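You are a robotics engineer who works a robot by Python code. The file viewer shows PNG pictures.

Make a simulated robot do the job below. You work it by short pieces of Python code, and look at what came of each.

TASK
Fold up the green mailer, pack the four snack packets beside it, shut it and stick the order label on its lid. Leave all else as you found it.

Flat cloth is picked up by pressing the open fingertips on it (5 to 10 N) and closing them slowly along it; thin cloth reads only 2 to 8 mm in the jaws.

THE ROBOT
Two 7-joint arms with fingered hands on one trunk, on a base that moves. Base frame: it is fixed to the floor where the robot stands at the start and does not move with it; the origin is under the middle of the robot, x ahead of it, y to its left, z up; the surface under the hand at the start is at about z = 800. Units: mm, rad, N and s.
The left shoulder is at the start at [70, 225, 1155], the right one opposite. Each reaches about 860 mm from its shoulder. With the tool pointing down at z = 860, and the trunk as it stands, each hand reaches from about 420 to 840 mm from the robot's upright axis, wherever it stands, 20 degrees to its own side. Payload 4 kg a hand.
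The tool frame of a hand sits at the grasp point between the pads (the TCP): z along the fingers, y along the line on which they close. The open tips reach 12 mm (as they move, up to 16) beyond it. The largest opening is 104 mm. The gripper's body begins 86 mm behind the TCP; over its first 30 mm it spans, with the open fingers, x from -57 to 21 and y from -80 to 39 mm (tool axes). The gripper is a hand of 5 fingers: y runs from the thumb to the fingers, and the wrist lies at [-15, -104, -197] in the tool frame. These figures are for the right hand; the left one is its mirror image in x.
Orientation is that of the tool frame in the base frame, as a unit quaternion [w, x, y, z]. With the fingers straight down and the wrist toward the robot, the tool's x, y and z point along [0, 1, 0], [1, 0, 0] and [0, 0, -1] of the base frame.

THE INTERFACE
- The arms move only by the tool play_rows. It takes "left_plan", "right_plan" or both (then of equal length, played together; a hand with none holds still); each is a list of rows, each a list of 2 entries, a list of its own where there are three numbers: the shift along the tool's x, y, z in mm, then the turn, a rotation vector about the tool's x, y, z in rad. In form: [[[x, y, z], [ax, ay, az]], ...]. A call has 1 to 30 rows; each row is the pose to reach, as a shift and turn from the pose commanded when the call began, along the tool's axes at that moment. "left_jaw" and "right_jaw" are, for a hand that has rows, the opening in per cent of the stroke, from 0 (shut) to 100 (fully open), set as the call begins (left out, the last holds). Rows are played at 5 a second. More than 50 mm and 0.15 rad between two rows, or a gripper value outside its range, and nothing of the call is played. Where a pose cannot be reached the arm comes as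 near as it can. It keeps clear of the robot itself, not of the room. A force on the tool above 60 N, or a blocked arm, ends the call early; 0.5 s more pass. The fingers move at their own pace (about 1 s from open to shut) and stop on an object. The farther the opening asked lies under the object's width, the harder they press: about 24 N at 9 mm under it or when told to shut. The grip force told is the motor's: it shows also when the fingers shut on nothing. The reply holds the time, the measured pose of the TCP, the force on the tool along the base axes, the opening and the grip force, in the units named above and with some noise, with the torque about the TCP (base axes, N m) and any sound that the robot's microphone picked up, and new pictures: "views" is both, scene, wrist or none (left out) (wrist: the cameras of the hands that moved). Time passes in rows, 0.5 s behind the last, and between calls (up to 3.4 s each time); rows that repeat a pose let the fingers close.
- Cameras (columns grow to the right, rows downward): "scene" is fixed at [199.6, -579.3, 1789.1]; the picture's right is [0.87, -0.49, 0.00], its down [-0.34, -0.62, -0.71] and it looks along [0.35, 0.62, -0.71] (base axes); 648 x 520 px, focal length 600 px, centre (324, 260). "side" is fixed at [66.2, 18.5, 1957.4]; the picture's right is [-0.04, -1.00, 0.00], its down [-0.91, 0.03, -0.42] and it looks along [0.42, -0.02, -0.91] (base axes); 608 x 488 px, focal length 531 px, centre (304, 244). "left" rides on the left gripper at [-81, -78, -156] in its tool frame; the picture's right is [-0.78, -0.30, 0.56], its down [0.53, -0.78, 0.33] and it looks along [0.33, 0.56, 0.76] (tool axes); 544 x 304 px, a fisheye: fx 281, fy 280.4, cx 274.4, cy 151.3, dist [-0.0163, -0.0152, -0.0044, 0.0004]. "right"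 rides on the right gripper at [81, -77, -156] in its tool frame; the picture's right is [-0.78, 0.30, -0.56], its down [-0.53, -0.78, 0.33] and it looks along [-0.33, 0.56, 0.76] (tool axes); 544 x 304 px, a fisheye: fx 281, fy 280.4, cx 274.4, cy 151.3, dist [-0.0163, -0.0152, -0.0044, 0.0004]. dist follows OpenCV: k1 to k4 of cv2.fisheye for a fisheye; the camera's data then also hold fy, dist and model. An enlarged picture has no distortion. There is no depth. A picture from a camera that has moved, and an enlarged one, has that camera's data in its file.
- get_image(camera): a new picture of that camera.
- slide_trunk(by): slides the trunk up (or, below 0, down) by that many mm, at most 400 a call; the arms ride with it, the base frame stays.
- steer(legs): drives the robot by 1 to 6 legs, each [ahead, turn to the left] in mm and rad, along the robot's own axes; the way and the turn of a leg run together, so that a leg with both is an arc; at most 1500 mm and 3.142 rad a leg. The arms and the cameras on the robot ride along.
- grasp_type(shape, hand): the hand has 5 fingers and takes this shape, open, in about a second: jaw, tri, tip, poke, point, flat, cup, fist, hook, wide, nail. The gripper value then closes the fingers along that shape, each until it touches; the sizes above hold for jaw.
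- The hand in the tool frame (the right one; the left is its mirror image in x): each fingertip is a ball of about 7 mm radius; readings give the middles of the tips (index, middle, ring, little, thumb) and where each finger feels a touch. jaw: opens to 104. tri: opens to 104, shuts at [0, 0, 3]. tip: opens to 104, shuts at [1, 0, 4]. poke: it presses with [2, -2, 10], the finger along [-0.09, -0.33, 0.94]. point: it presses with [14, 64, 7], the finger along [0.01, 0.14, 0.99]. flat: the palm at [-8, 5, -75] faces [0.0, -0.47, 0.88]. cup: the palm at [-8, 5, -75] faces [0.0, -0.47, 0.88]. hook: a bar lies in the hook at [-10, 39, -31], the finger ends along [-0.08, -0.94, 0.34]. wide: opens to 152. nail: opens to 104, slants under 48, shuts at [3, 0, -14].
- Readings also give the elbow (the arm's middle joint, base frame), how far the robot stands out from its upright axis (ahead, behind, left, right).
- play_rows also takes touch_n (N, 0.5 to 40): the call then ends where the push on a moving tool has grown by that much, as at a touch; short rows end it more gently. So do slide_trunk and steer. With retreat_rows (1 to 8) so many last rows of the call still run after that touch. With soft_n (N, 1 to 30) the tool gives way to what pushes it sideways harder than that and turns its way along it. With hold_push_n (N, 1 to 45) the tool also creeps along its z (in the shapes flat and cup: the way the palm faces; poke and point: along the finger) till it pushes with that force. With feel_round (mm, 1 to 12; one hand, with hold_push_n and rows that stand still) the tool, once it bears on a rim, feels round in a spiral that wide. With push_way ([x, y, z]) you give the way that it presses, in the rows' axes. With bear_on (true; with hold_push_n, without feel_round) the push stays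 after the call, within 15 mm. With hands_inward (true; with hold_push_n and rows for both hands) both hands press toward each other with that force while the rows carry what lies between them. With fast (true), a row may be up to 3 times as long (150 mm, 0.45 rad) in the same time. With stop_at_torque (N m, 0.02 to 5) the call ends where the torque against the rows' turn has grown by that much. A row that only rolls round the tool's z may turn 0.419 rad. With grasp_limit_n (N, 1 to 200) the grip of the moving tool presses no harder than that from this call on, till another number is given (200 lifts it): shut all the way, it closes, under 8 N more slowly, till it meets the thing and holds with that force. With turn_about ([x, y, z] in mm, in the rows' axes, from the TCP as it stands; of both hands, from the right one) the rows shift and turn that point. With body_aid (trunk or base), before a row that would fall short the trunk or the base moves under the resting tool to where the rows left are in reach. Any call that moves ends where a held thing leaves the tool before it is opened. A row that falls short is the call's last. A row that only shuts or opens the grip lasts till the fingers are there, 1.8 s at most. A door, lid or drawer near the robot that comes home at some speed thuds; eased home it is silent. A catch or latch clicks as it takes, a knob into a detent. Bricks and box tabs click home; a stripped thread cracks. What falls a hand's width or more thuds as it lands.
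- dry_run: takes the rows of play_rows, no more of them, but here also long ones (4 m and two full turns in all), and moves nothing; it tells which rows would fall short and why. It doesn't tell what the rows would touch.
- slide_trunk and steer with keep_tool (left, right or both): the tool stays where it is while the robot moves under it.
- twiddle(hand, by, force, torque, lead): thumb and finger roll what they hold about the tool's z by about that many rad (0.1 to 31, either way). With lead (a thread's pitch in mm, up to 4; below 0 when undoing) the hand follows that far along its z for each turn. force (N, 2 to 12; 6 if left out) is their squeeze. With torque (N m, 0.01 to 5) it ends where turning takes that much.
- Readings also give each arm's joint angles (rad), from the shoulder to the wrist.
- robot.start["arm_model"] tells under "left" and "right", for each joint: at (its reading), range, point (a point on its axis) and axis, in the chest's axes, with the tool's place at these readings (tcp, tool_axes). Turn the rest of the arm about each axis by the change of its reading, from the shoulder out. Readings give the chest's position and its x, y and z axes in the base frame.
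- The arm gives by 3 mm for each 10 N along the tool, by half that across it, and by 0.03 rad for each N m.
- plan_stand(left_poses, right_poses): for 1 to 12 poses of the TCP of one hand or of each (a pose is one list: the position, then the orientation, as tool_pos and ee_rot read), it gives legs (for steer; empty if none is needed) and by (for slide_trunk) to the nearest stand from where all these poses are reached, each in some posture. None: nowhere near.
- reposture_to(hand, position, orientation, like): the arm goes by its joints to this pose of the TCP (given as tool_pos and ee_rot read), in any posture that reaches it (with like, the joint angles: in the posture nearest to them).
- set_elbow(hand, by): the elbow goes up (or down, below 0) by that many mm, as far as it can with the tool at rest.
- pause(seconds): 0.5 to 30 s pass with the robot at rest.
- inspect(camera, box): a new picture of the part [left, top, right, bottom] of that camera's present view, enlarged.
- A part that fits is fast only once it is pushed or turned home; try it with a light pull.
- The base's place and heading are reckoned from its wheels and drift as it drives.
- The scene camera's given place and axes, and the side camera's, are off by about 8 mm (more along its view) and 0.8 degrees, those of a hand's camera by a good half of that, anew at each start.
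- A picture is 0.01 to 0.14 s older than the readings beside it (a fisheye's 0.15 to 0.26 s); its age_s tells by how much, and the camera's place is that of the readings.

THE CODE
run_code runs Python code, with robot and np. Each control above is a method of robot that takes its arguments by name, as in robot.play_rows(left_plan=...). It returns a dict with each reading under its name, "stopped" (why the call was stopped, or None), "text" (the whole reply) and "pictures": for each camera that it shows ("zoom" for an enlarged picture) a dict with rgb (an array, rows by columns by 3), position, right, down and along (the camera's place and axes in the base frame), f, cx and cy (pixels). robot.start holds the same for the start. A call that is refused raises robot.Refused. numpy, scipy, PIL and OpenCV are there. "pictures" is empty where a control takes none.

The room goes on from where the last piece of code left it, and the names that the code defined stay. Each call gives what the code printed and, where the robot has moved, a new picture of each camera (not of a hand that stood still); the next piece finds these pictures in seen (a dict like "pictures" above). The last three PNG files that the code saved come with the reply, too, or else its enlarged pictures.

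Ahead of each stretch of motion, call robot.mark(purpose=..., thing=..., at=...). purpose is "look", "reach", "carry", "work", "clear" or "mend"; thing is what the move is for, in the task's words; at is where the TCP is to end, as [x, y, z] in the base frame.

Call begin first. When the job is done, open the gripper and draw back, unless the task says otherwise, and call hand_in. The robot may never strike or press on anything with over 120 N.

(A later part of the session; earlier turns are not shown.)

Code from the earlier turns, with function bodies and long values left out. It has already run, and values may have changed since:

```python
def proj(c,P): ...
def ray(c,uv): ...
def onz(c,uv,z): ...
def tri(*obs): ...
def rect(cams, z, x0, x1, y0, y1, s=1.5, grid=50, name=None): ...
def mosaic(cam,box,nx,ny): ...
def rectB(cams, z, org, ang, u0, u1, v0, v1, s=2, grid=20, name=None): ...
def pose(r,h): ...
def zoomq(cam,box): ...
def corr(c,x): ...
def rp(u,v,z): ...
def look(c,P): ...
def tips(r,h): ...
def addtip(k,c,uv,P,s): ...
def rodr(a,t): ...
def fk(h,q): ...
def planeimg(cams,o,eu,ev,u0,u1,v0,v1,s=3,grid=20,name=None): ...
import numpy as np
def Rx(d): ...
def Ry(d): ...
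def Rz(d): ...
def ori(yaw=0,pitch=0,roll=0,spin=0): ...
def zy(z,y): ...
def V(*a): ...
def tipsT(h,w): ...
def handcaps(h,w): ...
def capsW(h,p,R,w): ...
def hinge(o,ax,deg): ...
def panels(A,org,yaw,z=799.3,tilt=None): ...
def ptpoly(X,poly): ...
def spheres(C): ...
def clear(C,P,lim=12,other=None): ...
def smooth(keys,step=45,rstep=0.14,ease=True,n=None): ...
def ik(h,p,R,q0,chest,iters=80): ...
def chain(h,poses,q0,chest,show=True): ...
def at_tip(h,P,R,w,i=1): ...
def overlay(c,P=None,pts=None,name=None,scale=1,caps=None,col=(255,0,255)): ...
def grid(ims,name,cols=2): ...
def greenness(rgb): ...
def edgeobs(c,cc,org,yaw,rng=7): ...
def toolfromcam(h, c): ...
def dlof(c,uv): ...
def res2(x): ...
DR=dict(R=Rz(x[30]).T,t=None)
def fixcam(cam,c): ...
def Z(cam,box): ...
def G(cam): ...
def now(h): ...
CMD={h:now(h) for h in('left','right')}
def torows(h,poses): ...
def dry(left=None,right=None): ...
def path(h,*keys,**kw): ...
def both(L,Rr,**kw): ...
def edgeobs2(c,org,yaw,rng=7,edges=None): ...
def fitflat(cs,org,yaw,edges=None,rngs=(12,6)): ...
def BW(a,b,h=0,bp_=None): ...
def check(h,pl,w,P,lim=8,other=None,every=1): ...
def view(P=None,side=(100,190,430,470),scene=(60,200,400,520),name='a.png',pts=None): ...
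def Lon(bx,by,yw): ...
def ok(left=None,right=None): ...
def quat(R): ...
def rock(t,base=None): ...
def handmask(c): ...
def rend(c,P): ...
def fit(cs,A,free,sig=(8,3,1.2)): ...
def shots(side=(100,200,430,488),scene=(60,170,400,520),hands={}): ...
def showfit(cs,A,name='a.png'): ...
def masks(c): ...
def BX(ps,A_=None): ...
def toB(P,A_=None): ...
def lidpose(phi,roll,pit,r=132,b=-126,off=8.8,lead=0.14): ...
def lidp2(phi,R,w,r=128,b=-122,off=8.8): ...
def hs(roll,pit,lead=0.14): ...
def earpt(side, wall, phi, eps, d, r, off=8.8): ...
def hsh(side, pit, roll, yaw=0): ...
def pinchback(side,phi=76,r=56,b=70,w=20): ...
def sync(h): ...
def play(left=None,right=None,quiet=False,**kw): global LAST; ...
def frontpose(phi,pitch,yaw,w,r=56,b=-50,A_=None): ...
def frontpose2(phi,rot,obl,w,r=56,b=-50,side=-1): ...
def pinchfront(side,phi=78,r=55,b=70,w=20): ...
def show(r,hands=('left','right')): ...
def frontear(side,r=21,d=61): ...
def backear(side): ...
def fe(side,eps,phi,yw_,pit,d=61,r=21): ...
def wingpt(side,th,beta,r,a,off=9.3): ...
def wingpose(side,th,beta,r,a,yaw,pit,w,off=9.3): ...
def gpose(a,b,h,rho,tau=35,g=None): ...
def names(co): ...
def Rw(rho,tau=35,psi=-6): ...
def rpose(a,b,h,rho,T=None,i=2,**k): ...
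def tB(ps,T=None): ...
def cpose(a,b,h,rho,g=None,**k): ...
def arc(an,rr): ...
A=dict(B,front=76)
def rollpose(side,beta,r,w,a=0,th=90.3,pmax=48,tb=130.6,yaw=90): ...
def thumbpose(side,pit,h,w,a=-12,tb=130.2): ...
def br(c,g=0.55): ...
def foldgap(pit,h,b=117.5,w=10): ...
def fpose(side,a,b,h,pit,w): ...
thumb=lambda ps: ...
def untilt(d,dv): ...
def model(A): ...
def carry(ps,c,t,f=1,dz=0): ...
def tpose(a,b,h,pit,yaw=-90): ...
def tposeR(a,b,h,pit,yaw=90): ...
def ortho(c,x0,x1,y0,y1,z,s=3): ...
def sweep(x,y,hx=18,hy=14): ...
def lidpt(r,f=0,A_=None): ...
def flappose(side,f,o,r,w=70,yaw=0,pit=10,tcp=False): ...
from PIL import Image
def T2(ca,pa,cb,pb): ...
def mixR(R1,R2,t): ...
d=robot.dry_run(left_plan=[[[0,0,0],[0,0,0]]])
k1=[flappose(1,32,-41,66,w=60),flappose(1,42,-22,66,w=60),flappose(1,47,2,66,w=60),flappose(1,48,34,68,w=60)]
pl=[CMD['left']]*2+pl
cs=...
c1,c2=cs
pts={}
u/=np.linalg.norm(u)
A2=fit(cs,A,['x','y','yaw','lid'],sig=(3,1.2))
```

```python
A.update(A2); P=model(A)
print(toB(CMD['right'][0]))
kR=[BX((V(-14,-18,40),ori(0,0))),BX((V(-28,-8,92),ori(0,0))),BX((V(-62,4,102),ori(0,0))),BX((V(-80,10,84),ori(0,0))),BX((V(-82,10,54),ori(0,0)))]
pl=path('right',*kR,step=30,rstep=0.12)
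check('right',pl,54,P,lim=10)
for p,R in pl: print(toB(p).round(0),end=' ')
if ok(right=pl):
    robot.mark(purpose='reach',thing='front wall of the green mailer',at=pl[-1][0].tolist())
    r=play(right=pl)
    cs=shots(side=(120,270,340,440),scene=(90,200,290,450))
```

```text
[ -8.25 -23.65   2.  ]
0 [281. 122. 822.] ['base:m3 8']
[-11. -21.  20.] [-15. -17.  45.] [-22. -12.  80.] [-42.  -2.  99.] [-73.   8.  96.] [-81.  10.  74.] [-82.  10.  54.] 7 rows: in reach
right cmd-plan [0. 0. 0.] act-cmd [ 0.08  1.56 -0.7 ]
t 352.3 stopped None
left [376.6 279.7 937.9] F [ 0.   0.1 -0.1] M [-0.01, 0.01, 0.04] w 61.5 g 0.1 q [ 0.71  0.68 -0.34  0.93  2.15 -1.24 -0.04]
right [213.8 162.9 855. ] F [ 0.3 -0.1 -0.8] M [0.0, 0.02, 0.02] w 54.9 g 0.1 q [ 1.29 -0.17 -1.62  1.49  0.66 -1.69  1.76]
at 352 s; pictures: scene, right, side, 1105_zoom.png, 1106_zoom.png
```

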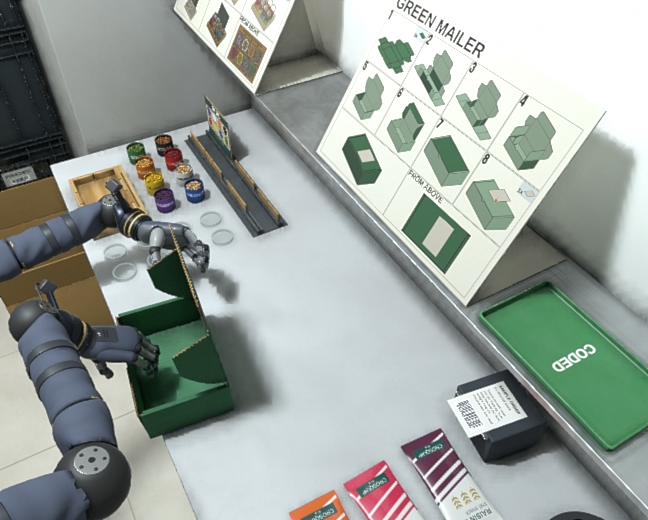

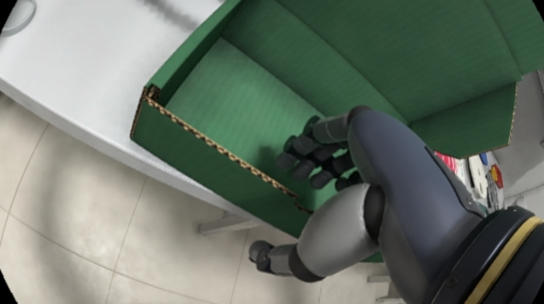

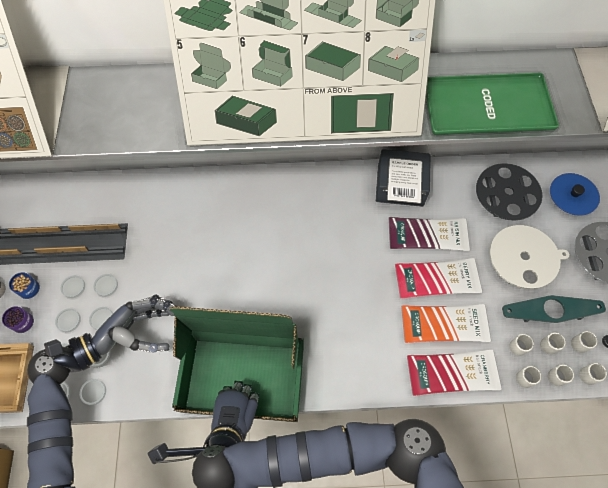

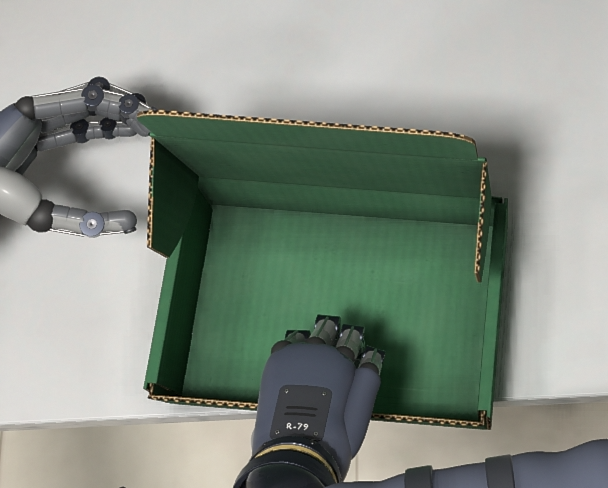

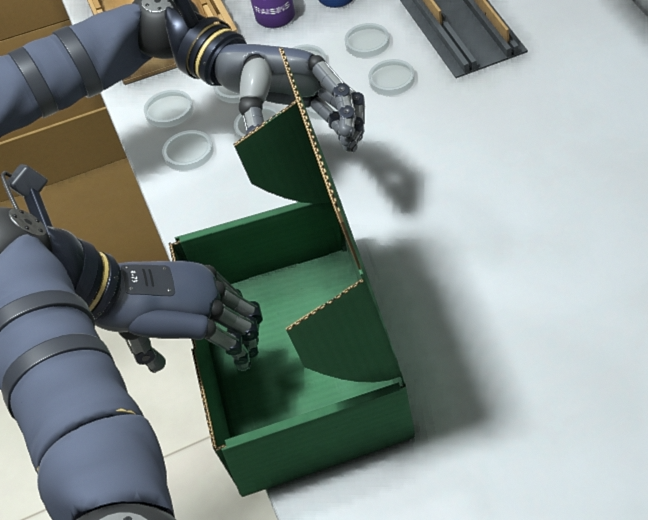

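```python
robot.mark(purpose='reach',thing='front wall of the green mailer',at=CMD['right'][0].tolist())
r=play(right=[CMD['right']],right_jaw=0,grasp_limit_n=20)
cs=shots(side=(120,270,340,440),scene=(90,200,290,450))
A2=fit(cs,A,['x','y','yaw','lid'],sig=(3,1.2))
print(r['stands out'],r['robot x, y, heading'])
```

```text
right cmd-plan [0. 0. 0.] act-cmd [ 0.38  1.56 -1.1 ]
t 355.0 stopped None
left [376.7 279.7 937.7] F [-0.5  0.2  1. ] M [0.0, 0.03, 0.06] w 61.5 g 0.1 q [ 0.71  0.68 -0.34  0.93  2.15 -1.24 -0.04]
right [214.1 162.9 854.6] F [ 0.4 -0.2  0.3] M [-0.02, 0.01, 0.01] w 0.0 g 20.5 q [ 1.29 -0.17 -1.62  1.49  0.66 -1.69  1.76]
left_mean force: [0.16, 0.11, 0.17] | right_mean force: [0.08, -0.04, -0.05] | right_touch: [[7.1, 0.6, 5.6], [-10.4, 0.1, 3.2], [-27.5, -0.5, 0.4], [-42.1, -3.2, -11.6], [1.0, -2.6, 1.9]]
{'x': 294.0, 'y': 140.9, 'yaw': -8.4, 'lid': 9.1} cost 135
[705.0, 270.0, 546.0, 308.0] [-255.0, 1.5, -0.0]
at 355 s; pictures: scene, right, side, 1109_zoom.png, 1110_zoom.png
```

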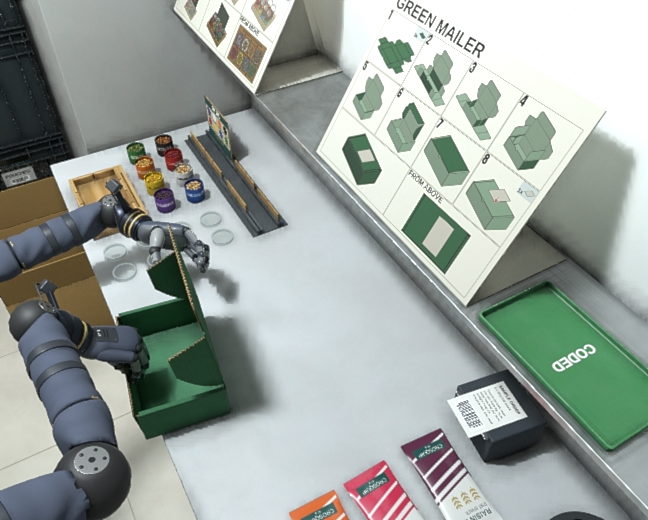

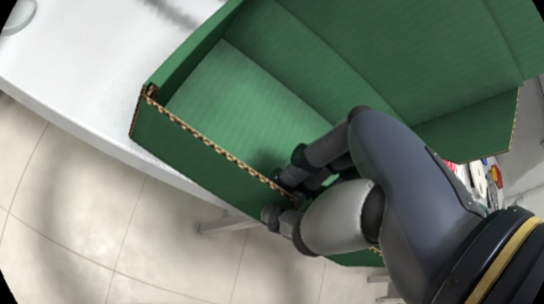

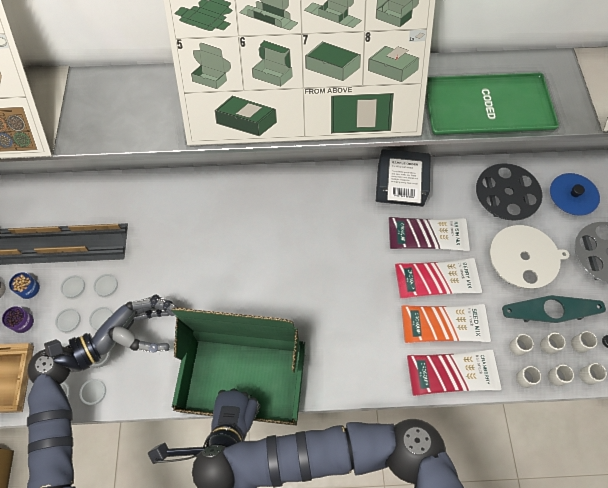

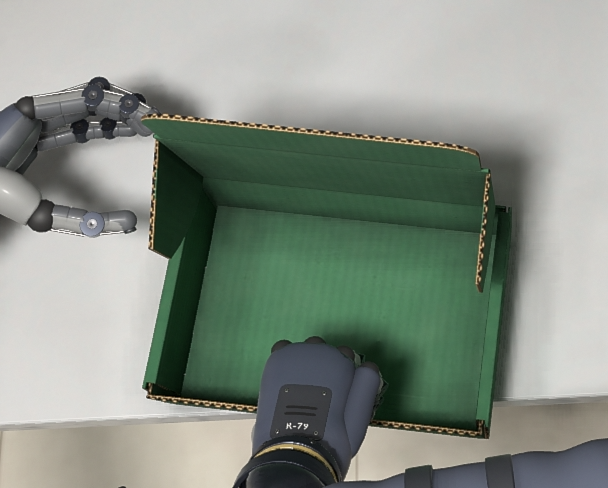

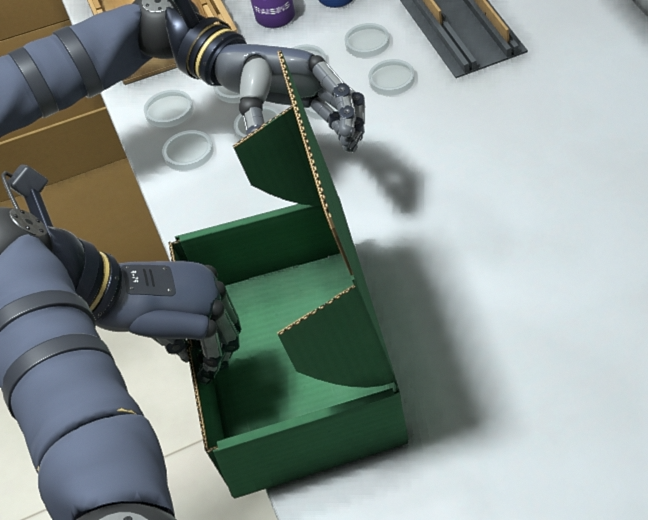

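```python
p0,R0h=CMD['right']
ks=[(p0+V(1,-8,4),R0h),(V(226,11,p0[2]+4),ori(0,0))]
pl=path('right',*ks,step=18,rstep=0.1)
print(len(pl))
if ok(right=pl):
    robot.mark(purpose='carry',thing='green mailer',at=pl[-1][0].tolist())
    r=play(right=pl)
    cs=shots(side=(180,270,400,440),scene=(110,240,330,500))
    A2=dict(A);A2.update(x=307,y=0,yaw=0)
    A2=fit(cs,A2,['x','y','yaw','lid'])
```

```text
9
9 rows: in reach
right cmd-plan [0. 0. 0.] act-cmd [ 1.7 -0.2  2.2]
t 357.2 stopped None
left [376.6 279.2 937.8] F [ 0.3 -0.6  0.2] M [0.01, 0.0, 0.01] w 61.5 g 0.0 q [ 0.71  0.67 -0.34  0.93  2.15 -1.24 -0.05]
right [227.7  10.8 861.9] F [-0.1  0.3  0.3] M [0.02, -0.04, 0.03] w 0.0 g 20.2 q [ 1.3   0.33 -1.61  1.95  0.64 -1.59  1.64]
right_touch: [[5.7, 0.8, 5.1], [-9.7, 0.1, 3.3], [-26.5, -1.5, -0.6], [-42.0, -3.1, -11.9], [0.4, -2.6, 2.0]]
{'x': 306.8, 'y': -5.5, 'yaw': -4.8, 'lid': 6.0} cost 161
at 357 s; pictures: scene, right, side, 1114_zoom.png, 1115_zoom.png
```

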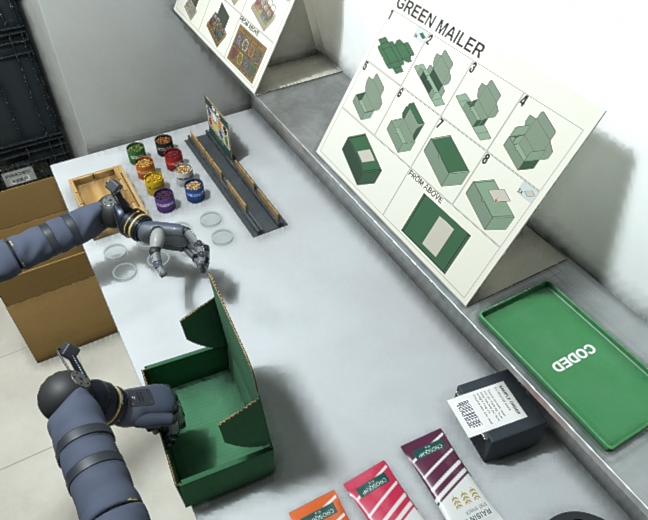

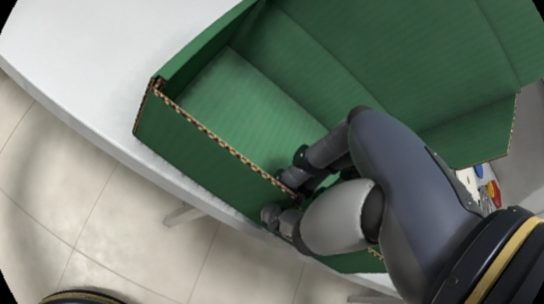

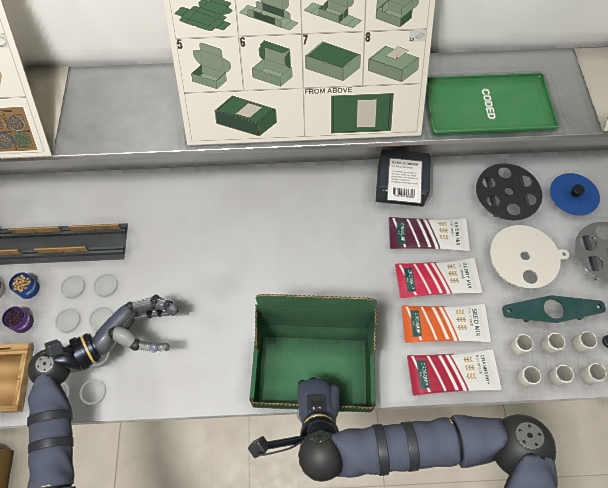

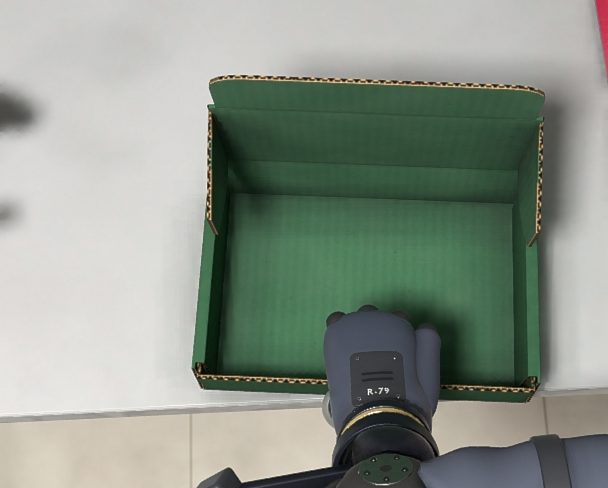

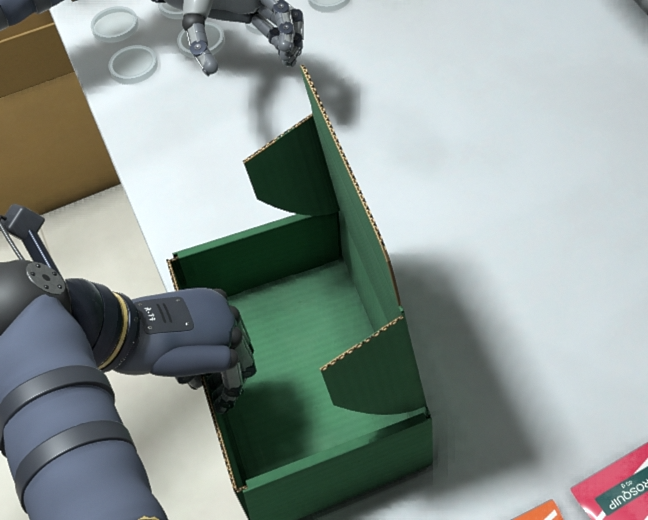

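```python
robot.mark(purpose='carry',thing='green mailer',at=(CMD['right'][0]+V(122,0,0)).tolist())
r=LAST=robot.steer(legs=[[122,0]])
show(r); print(r['robot x, y, heading'],r['chest position'])
sync('left');sync('right')
print(CMD['left'][0],CMD['right'][0])
cs=shots(side=(200,220,420,400),scene=(160,220,380,480))
A2.update(x=A2['x']+122)
A2=fit(cs,A2,['x','y','yaw','lid'])
print(DR)
```

```text
t 358.8 stopped None
left [499.  278.3 937.3] F [ 0.2 -0.5  0.5] M [-0.05, 0.0, -0.04] w 61.5 g 0.0 q [ 0.71  0.67 -0.34  0.93  2.15 -1.24 -0.05]
right [347.5   9.3 861.2] F [-0.2  0.7  0.6] M [-0.01, -0.01, -0.01] w 0.0 g 20.8 q [ 1.3   0.33 -1.61  1.95  0.64 -1.59  1.64]
right_touch: [[5.7, 1.3, 5.0], [-9.4, 0.1, 4.4], [-26.8, -2.4, -1.3], [-42.2, -4.3, -11.4], [-0.1, -2.9, 1.6]]
[-139.1, -2.2, 0.004] [-133.0, -0.6, 1156.2]
[494.85 278.15 939.5 ] [346.9  10.  861. ]
{'x': 427.8, 'y': -7.3, 'yaw': -6.1, 'lid': 6.1} cost 251
{'R': array([[ 1., -0., -0.],
       [ 0.,  1.,  0.],
       [ 0., -0.,  1.]]), 't': array([ 2.91, -0.5 ,  0.  ])}
at 359 s; pictures: scene, right, left, side, 1140_zoom.png, 1141_zoom.png
```

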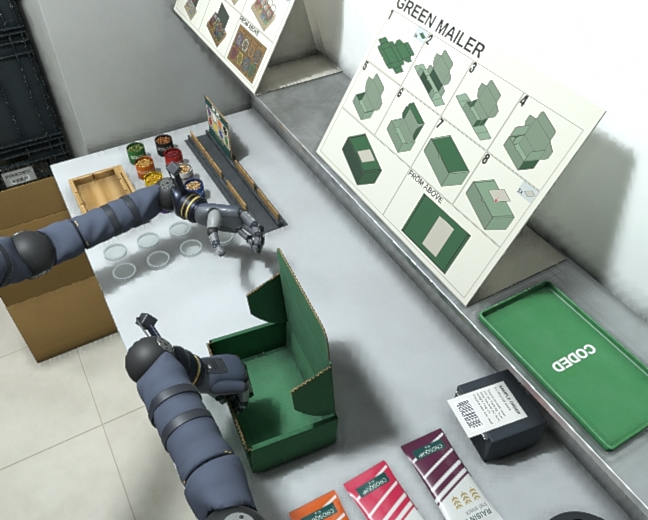

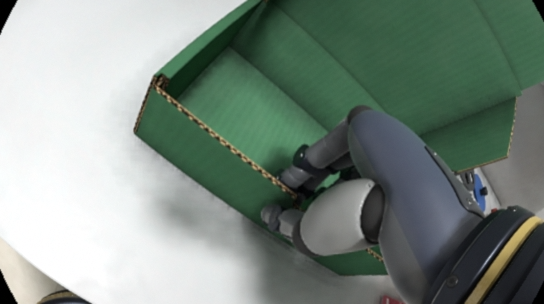

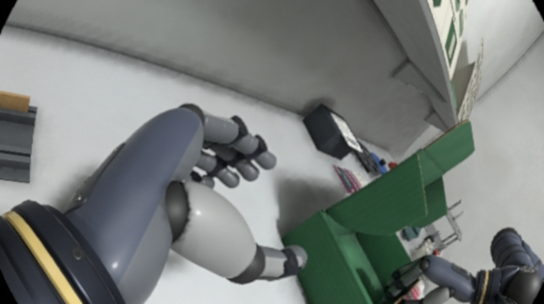

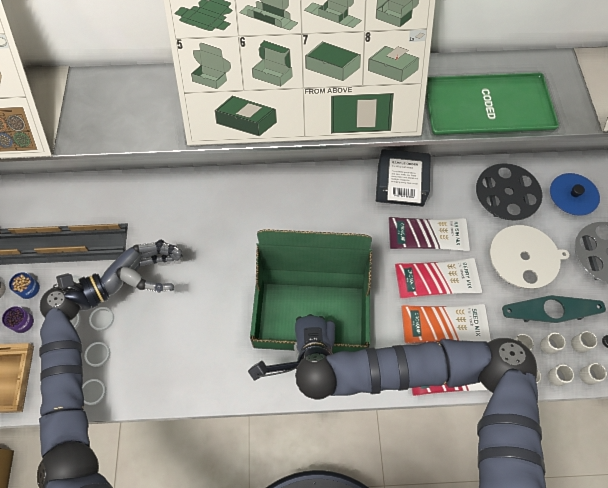

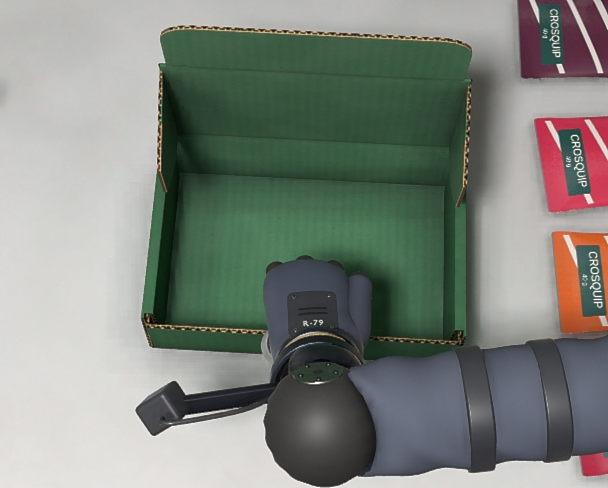

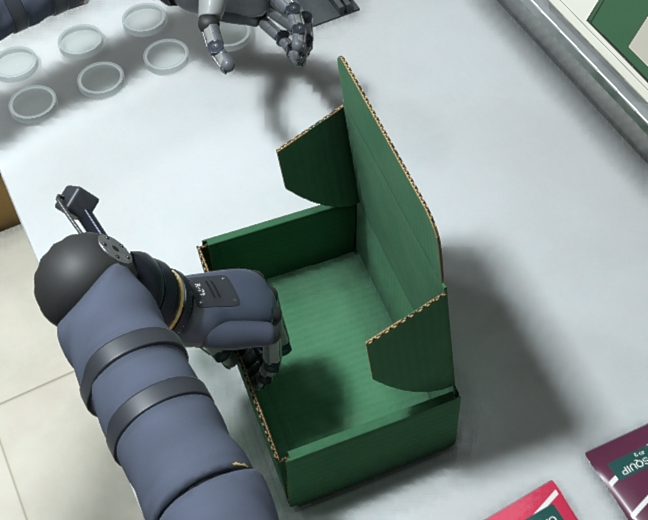

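```python
sync('left');sync('right')
print(CMD['left'][0],CMD['right'][0])
p0,Rh0=CMD['right']
cen=V(450,-8,p0[2])
k=(cen+Rz(4)@(p0-cen)+V(0,0,-5.5),Rz(4)@Rh0)
pl=path('right',k,n=3)
robot.mark(purpose='carry',thing='green mailer',at=k[0].tolist())
r=play(right=pl)
robot.mark(purpose='clear',thing='green mailer',at=k[0].tolist())
r=play(right=[CMD['right']],right_jaw=45,grasp_limit_n=200)
cs=shots(side=(200,220,420,400),scene=(160,220,380,480))
A2.update(yaw=-2)
A2=fit(cs,A2,['x','y','yaw','lid','back'])
cr=G('right')
grid([overlay(c,model(A2)) for c in cs]+[overlay(cr,model(A2))],'ov.png')
```

```text
[494.85 278.15 939.5 ] [346.9  10.  861. ]
right cmd-plan [0. 0. 0.] act-cmd [-0.3  -0.36  0.7 ]
t 359.9 stopped None
left [497.8 278.5 937.2] F [0.3 0.1 0.5] M [0.0, 0.02, 0.0] w 61.5 g 0.0 q [ 0.71  0.67 -0.34  0.93  2.15 -1.24 -0.05]
right [345.6   2.4 856.2] F [-0.4 -0.3  0. ] M [0.03, -0.02, -0.06] w 0.0 g 20.0 q [ 1.3   0.37 -1.62  1.98  0.63 -1.53  1.58]
right_touch: [[6.1, 1.3, 4.7], [-8.9, -0.8, 4.2], [-27.1, -4.2, -0.8], -, [-0.2, -3.4, 2.2]]
right cmd-plan [0. 0. 0.] act-cmd [-0.3  -0.36  0.4 ]
t 361.4 stopped None
left [497.7 278.5 937.3] F [ 0.2  0.4 -0.2] M [0.02, -0.03, 0.0] w 61.5 g 0.0 q [ 0.71  0.67 -0.34  0.93  2.15 -1.24 -0.05]
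right [345.6   2.4 855.9] F [ 0.1  0.4 -0.4] M [-0.03, -0.02, 0.03] w 46.0 g 0.0 q [ 1.3   0.37 -1.62  1.98  0.63 -1.53  1.58]
left_mean force: [0.17, -0.09, 0.26] | right_mean force: [-0.02, 0.1, -0.17]
{'x': 426.3, 'y': -10.5, 'yaw': -3.2, 'lid': 9.6, 'back': 88.8} cost 247
at 361 s; pictures: scene, right, side, ov.png
```

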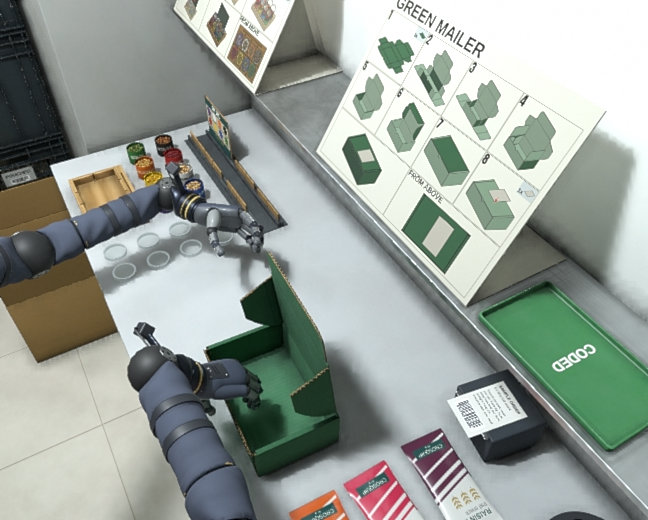

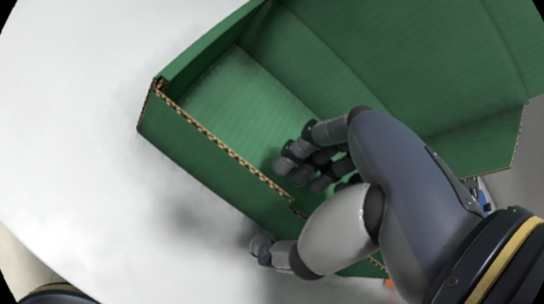

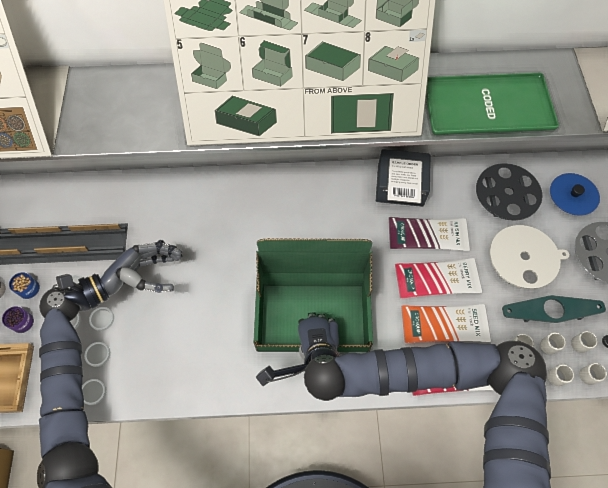

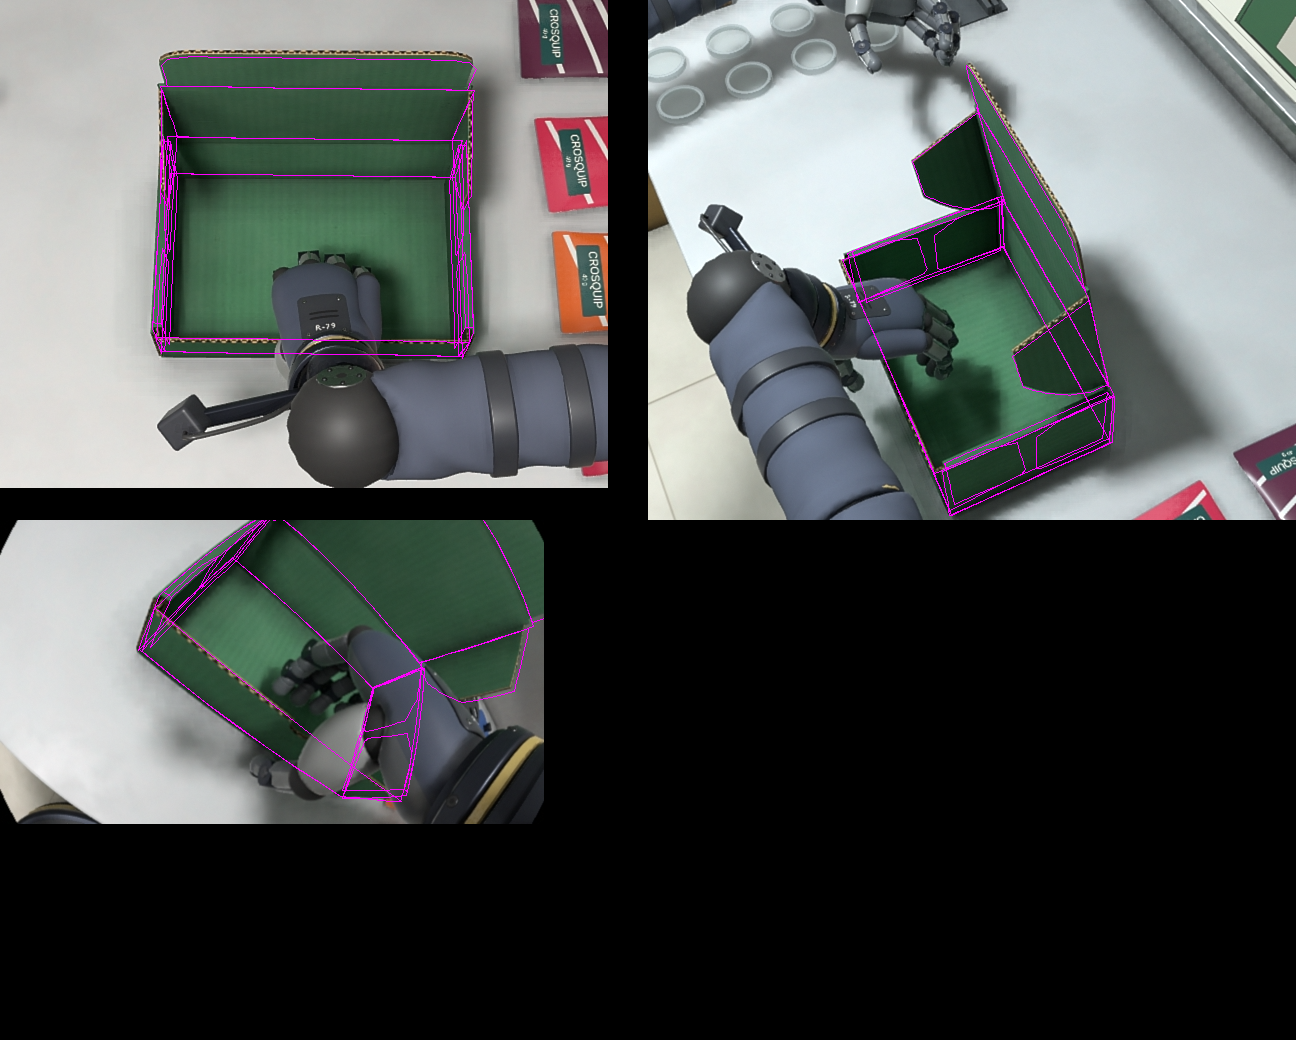

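```python
A.update(A2)
A3=fit([cr],A,['x','y','yaw'],sig=(3,1.2))
cl=G('left')
A4=fit([cl],A,['x','y','yaw'],sig=(3,1.2))
for w in (104,90,80,70): print(w,tipsT('right',w).round(1).tolist())
c=Z('side',(360,130,540,310))
im=ortho(c,430,830,-450,-150,808,2.0)
print(type(im))
im.save('o1.png') if hasattr(im,'save') else Image.fromarray(im).save('o1.png')
c2=Z('scene',(380,350,580,520))
```

```text
{'x': 426.3, 'y': -10.5, 'yaw': -3.2} cost 0
{'x': 430.3, 'y': -21.6, 'yaw': -1.1} cost 3
104 [[6.0, 59.0, 3.0], [-11.0, 59.0, 4.0], [-28.0, 60.0, 0.0], [-43.0, 57.0, -19.0], [0.0, -59.0, 2.0]]
90 [[6.0, 52.0, 3.1], [-11.0, 52.0, 4.0], [-27.9, 53.0, 0.0], [-42.9, 50.7, -18.1], [0.0, -52.1, 2.1]]
80 [[6.0, 47.0, 3.2], [-11.0, 47.0, 4.0], [-27.8, 48.0, 0.0], [-42.8, 46.2, -17.4], [0.0, -47.1, 2.2]]
70 [[6.0, 42.0, 3.3], [-11.0, 42.0, 4.0], [-27.7, 43.0, 0.0], [-42.7, 41.6, -16.7], [0.0, -42.2, 2.3]]
<class 'numpy.ndarray'>
at 361 s; pictures: o1.png
```

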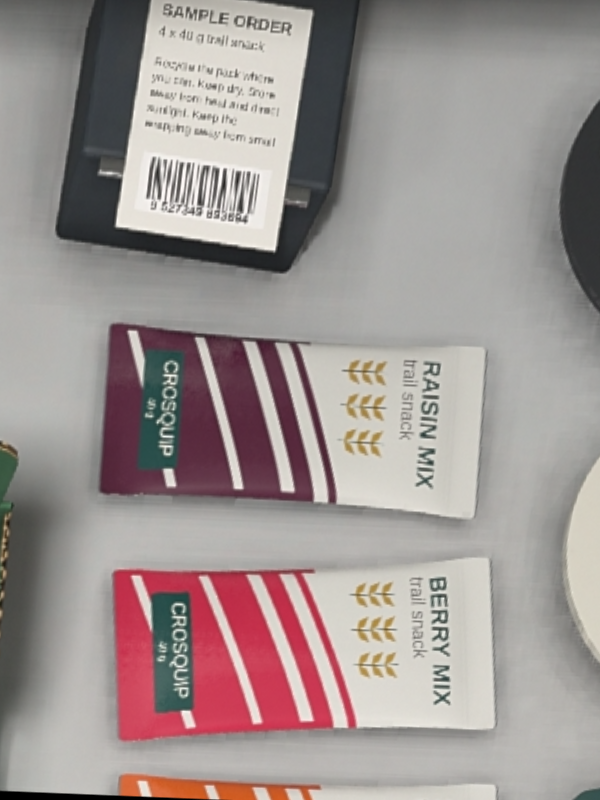

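```python
P=model(A)
for hh in (15,31,47,63):
    for a_ in (-6,-2,2,6):
        p,R=BX((V(a_,5,hh),ori(0,0)))
        o=clear(capsW('right',p,R,94),P,14)
        print(hh,a_,[x for x in o if not x.startswith(('base','table'))])
ch=V(*LAST['chest position']); qR=np.array(LAST['right_joint angles'])
PK={'cranberry':(291,-303,2),'seed':(399,-302,-1.5),'berry':(505,-301,2),'raisin':(620,-296,-3.5)}
def pick(nm,dz=0,dx=0,off=5):
    x,y,t=PK[nm]; return (V(x,y,814.5+dz)+Rz(t)@V(dx,off,0),ori(t,0))
p0,Rh0=CMD['right']
ks=[(p0+V(-4,-6,40),Rh0),(V(318,-75,912),ori(2,0)),(V(298,-200,900),ori(2,0)),pick('cranberry',45)]
pl=path('right',*ks,step=42)
check('right',pl,104,P,lim=14)
_=chain('right',[(str(i),p) for i,p in enumerate(pl+[pick('cranberry')])],qR,ch)
ok(right=pl)
```

```text
15 -6 ['front:t3 9']
15 -2 ['front:t3 13', 'back:m1 11']
15 2 ['back:m1 7']
15 6 ['back:m1 3']
31 -6 ['front:t3 11']
31 -2 ['back:m1 11', 'lid:m1 13']
31 2 ['back:m1 7', 'lid:m1 9']
31 6 ['back:m1 3', 'lid:m1 6']
47 -6 ['front:t3 12', 'lid:m1 14']
47 -2 ['back:m2 12', 'lid:m1 10']
47 2 ['back:m2 8', 'lid:m1 6']
47 6 ['back:m2 4', 'lid:m1 2']
63 -6 ['lid:m1 11']
63 -2 ['back:m2 13', 'lid:m1 7']
63 2 ['back:m2 9', 'lid:m1 3']
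63 6 ['back:m2 5', 'lid:m1 -0']
0          err    0 0.00 margin j6 0.50 q [ 1.43  0.38 -1.68  2.01  0.74 -1.51  1.63] elb [ 245. -330. 1111.] wr [ 241.  -21. 1081.]
1          err    0 0.00 margin j4 0.46 q [ 1.5   0.4  -1.69  2.05  0.79 -1.51  1.66] elb [ 245. -337. 1131.] wr [ 237.  -29. 1097.]
2          err    0 0.00 margin j4 0.36 q [ 1.52  0.5  -1.7   2.16  0.81 -1.52  1.67] elb [ 232. -369. 1140.] wr [ 224.  -60. 1106.]
3          err    0 0.00 margin j4 0.24 q [ 1.49  0.66 -1.66  2.27  0.78 -1.52  1.62] elb [ 206. -414. 1133.] wr [ 212. -104. 1109.]
4          err    0 0.00 margin j4 0.16 q [ 1.4   0.84 -1.58  2.35  0.74 -1.5   1.51] elb [ 167. -459. 1115.] wr [ 203. -150. 1106.]
5          err    0 0.00 margin j4 0.11 q [ 1.25  1.02 -1.45  2.4   0.72 -1.45  1.37] elb [ 117. -497. 1099.] wr [ 197. -197. 1101.]
6          err    0 0.00 margin j4 0.10 q [ 1.09  1.16 -1.31  2.41  0.71 -1.36  1.25] elb [  69. -522. 1093.] wr [ 192. -237. 1093.]
7          err    0 0.00 margin j4 0.11 q [ 0.93  1.27 -1.18  2.4   0.7  -1.26  1.16] elb [  31. -537. 1093.] wr [ 190. -270. 1081.]
8          err    0 0.00 margin j4 0.14 q [ 0.78  1.35 -1.08  2.38  0.69 -1.16  1.11] elb [   5. -545. 1099.] wr [ 188. -295. 1069.]
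9          err    0 0.00 margin j4 0.17 q [ 0.66  1.4  -1.    2.34  0.68 -1.06  1.07] elb [ -13. -549. 1106.] wr [ 187. -317. 1057.]
10         err    0 0.00 margin j4 0.23 q [ 0.49  1.34 -0.96  2.28  0.53 -1.01  1.1 ] elb [ -12. -544. 1082.] wr [ 187. -317. 1012.]
10 rows: in reach
at 361 s; pictures: scene, side
```

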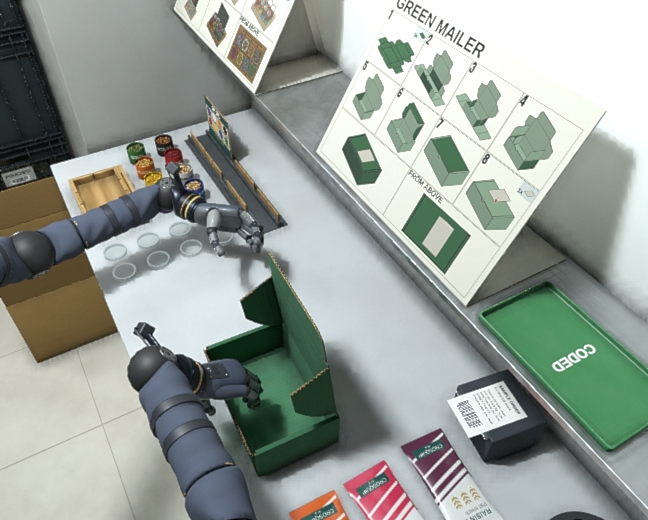

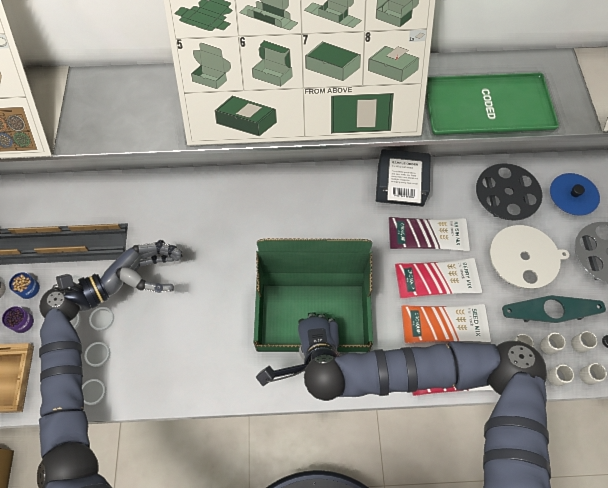

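```python
ks=[(p0+V(-4,-6,40),Rh0),(V(318,-75,912),ori(2,0)),(V(298,-205,898),ori(2,0)),pick('cranberry',28)]
pl=path('right',*ks,step=42)
check('right',pl,104,P,lim=14)
if ok(right=pl):
    robot.mark(purpose='reach',thing='snack packet (cranberry)',at=pick('cranberry')[0].tolist())
    r=play(right=pl,right_jaw=100)
    cr=G('right')
    def pkpoly(nm,z=808):
        x,y,t=PK[nm]; return np.array([V(x,y,z)+Rz(t)@V(*q,0) for q in [(-42.5,-94),(-40,0),(-42.5,94),(42.5,94),(40,0),(42.5,-94)]])
    PP={k:pkpoly(k) for k in PK}
    overlay(cr,PP,name='ov.png',scale=2)
```

```text
10 rows: in reach
right cmd-plan [0. 0. 0.] act-cmd [-0.03 -1.7   1.1 ]
t 364.0 stopped None
left [497.8 278.4 937.2] F [-0.4  0.7  0.2] M [0.0, -0.02, 0.01] w 61.5 g 0.1 q [ 0.71  0.67 -0.34  0.93  2.15 -1.24 -0.05]
right [ 290.8 -299.7  843.6] F [0.6 0.1 0.5] M [0.0, 0.01, 0.02] w 102.8 g 0.1 q [ 1.17  1.42 -1.6   2.32  0.61 -0.97  1.19]
at 364 s; pictures: scene, right, side, ov.png
```

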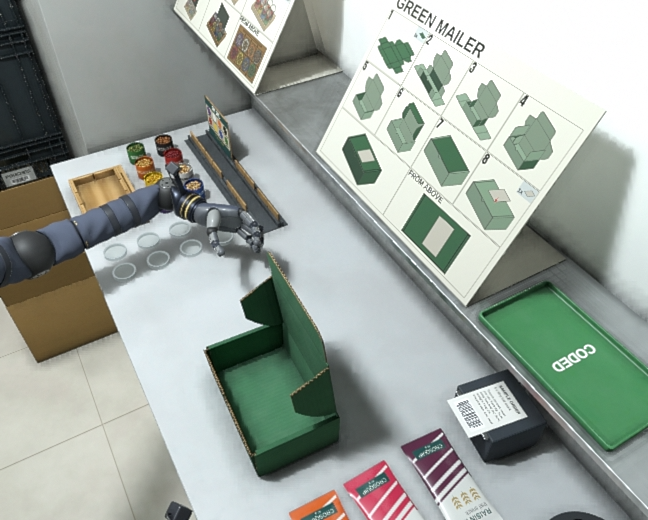

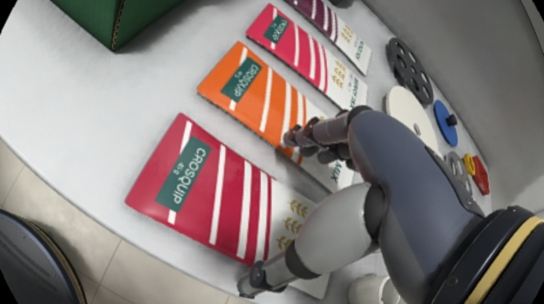

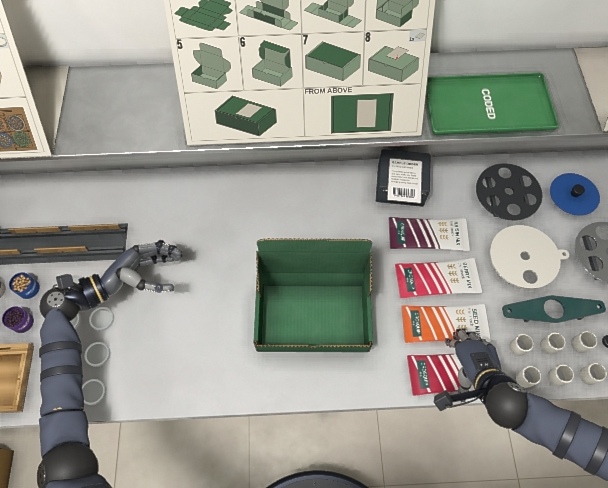

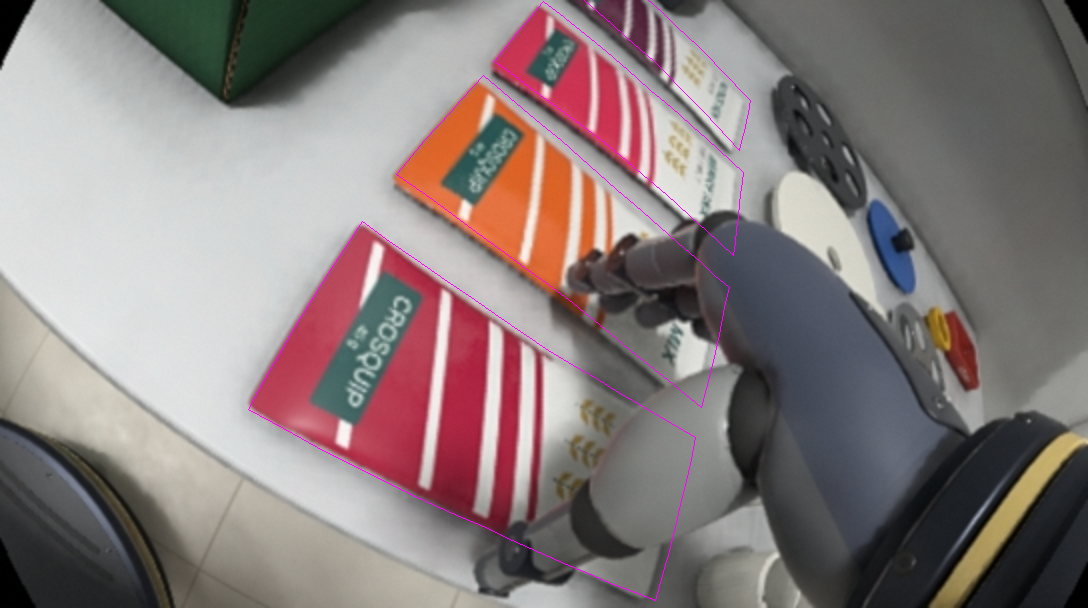

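```python
def pick(nm,dz=0,dx=0,off=5):
    x,y,t=PK[nm]; return (V(x,y,813+dz)+Rz(t)@V(dx,off,0),ori(t,0))
pl=[pick('cranberry',14),pick('cranberry',4),pick('cranberry',0)]
robot.mark(purpose='reach',thing='snack packet (cranberry)',at=pl[-1][0].tolist())
r=play(right=pl,right_jaw=92)
if abs(r['right_contact_force'][2])<4:
    r=play(right=[CMD['right']],right_jaw=0,grasp_limit_n=8)
    print(tips(r,'right').round(1))
```

```text
right cmd-plan [0. 0. 0.] act-cmd [-1.13  1.    0.7 ]
t 365.0 stopped None
left [497.7 278.4 937.3] F [ 0.3  0.  -0.1] M [-0.05, 0.0, 0.0] w 61.5 g 0.0 q [ 0.71  0.67 -0.34  0.93  2.15 -1.24 -0.05]
right [ 289.7 -297.   813.7] F [-0.1  0.8  0.2] M [0.0, 0.03, -0.03] w 95.6 g 0.1 q [ 1.1   1.38 -1.63  2.28  0.49 -0.94  1.26]
right cmd-plan [0. 0. 0.] act-cmd [-1.23  0.8   0.8 ]
t 367.1 stopped None
left [497.7 278.4 937.3] F [ 0.8  0.2 -0.6] M [0.02, -0.04, 0.0] w 61.5 g 0.1 q [ 0.71  0.67 -0.34  0.93  2.15 -1.24 -0.05]
right [ 289.6 -297.2  813.8] F [-0.1  0.   0.4] M [0.03, -0.02, 0.01] w 65.2 g 0.2 q [ 1.1   1.38 -1.63  2.28  0.49 -0.94  1.26]
left_mean force: [-0.15, -0.14, -0.01] | right_mean force: [-0.02, -0.15, -0.13]
[[ 315.6 -291.2  809.3]
 [ 315.  -307.2  809.2]
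 [ 315.2 -323.6  814.1]
 [ 326.2 -337.4  823.8]
 [ 233.6 -299.2  810.9]]
at 367 s; pictures: scene, right, side
```

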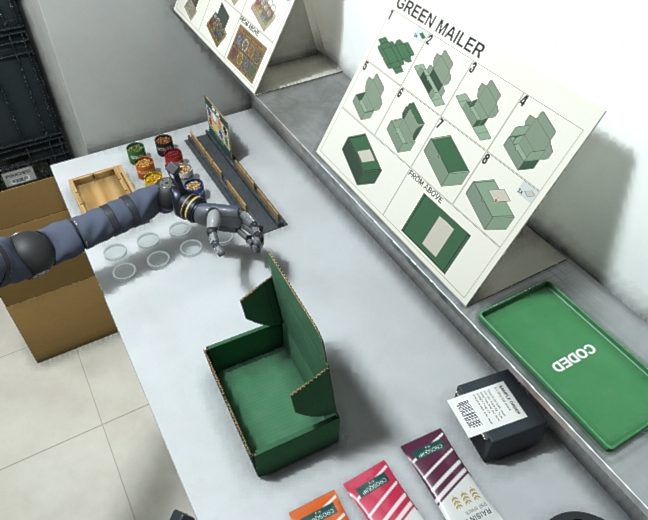

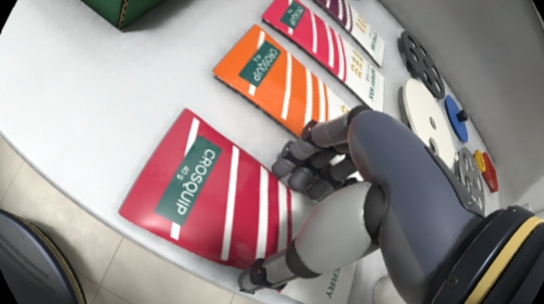

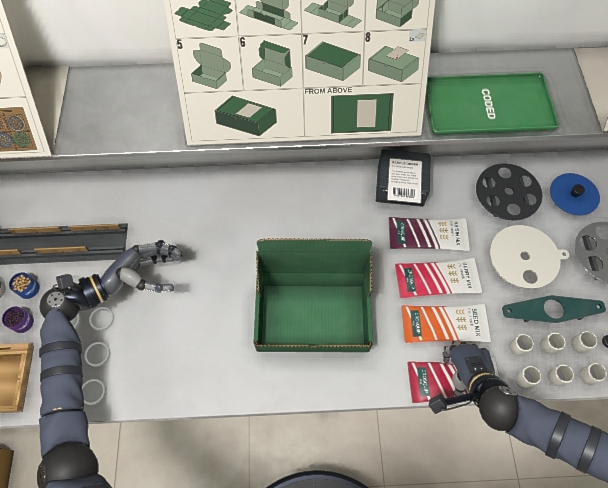

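```python
r=LAST=robot.pause(seconds=0.5); show(r); print(tips(r,'right').round(1))
cr=G('right'); c1=Z('side',(390,330,530,430))
grid([Image.fromarray(cr['rgb']).resize((816,456)),Image.fromarray(c1['rgb'])],'ov.png')
```

```text
t 370.0 stopped None
left [497.6 278.5 937.3] F [-0.2  0.1  0.8] M [0.01, -0.03, 0.0] w 61.5 g 0.2 q [ 0.71  0.67 -0.34  0.93  2.15 -1.24 -0.05]
right [ 289.5 -297.1  814.1] F [0.  0.1 0.6] M [0.01, 0.01, 0.0] w 39.2 g 8.3 q [ 1.1   1.38 -1.63  2.28  0.5  -0.94  1.26]
left_mean force: [-0.06, -0.25, -0.19] | right_mean force: [-0.13, -0.02, 0.7]
[[ 286.7 -292.5  811.3]
 [ 287.4 -307.   812. ]
 [ 288.9 -323.9  812.7]
 [ 333.9 -338.9  825.7]
 [ 247.4 -297.6  809.5]]
at 370 s; pictures: scene, right, side, ov.png
```

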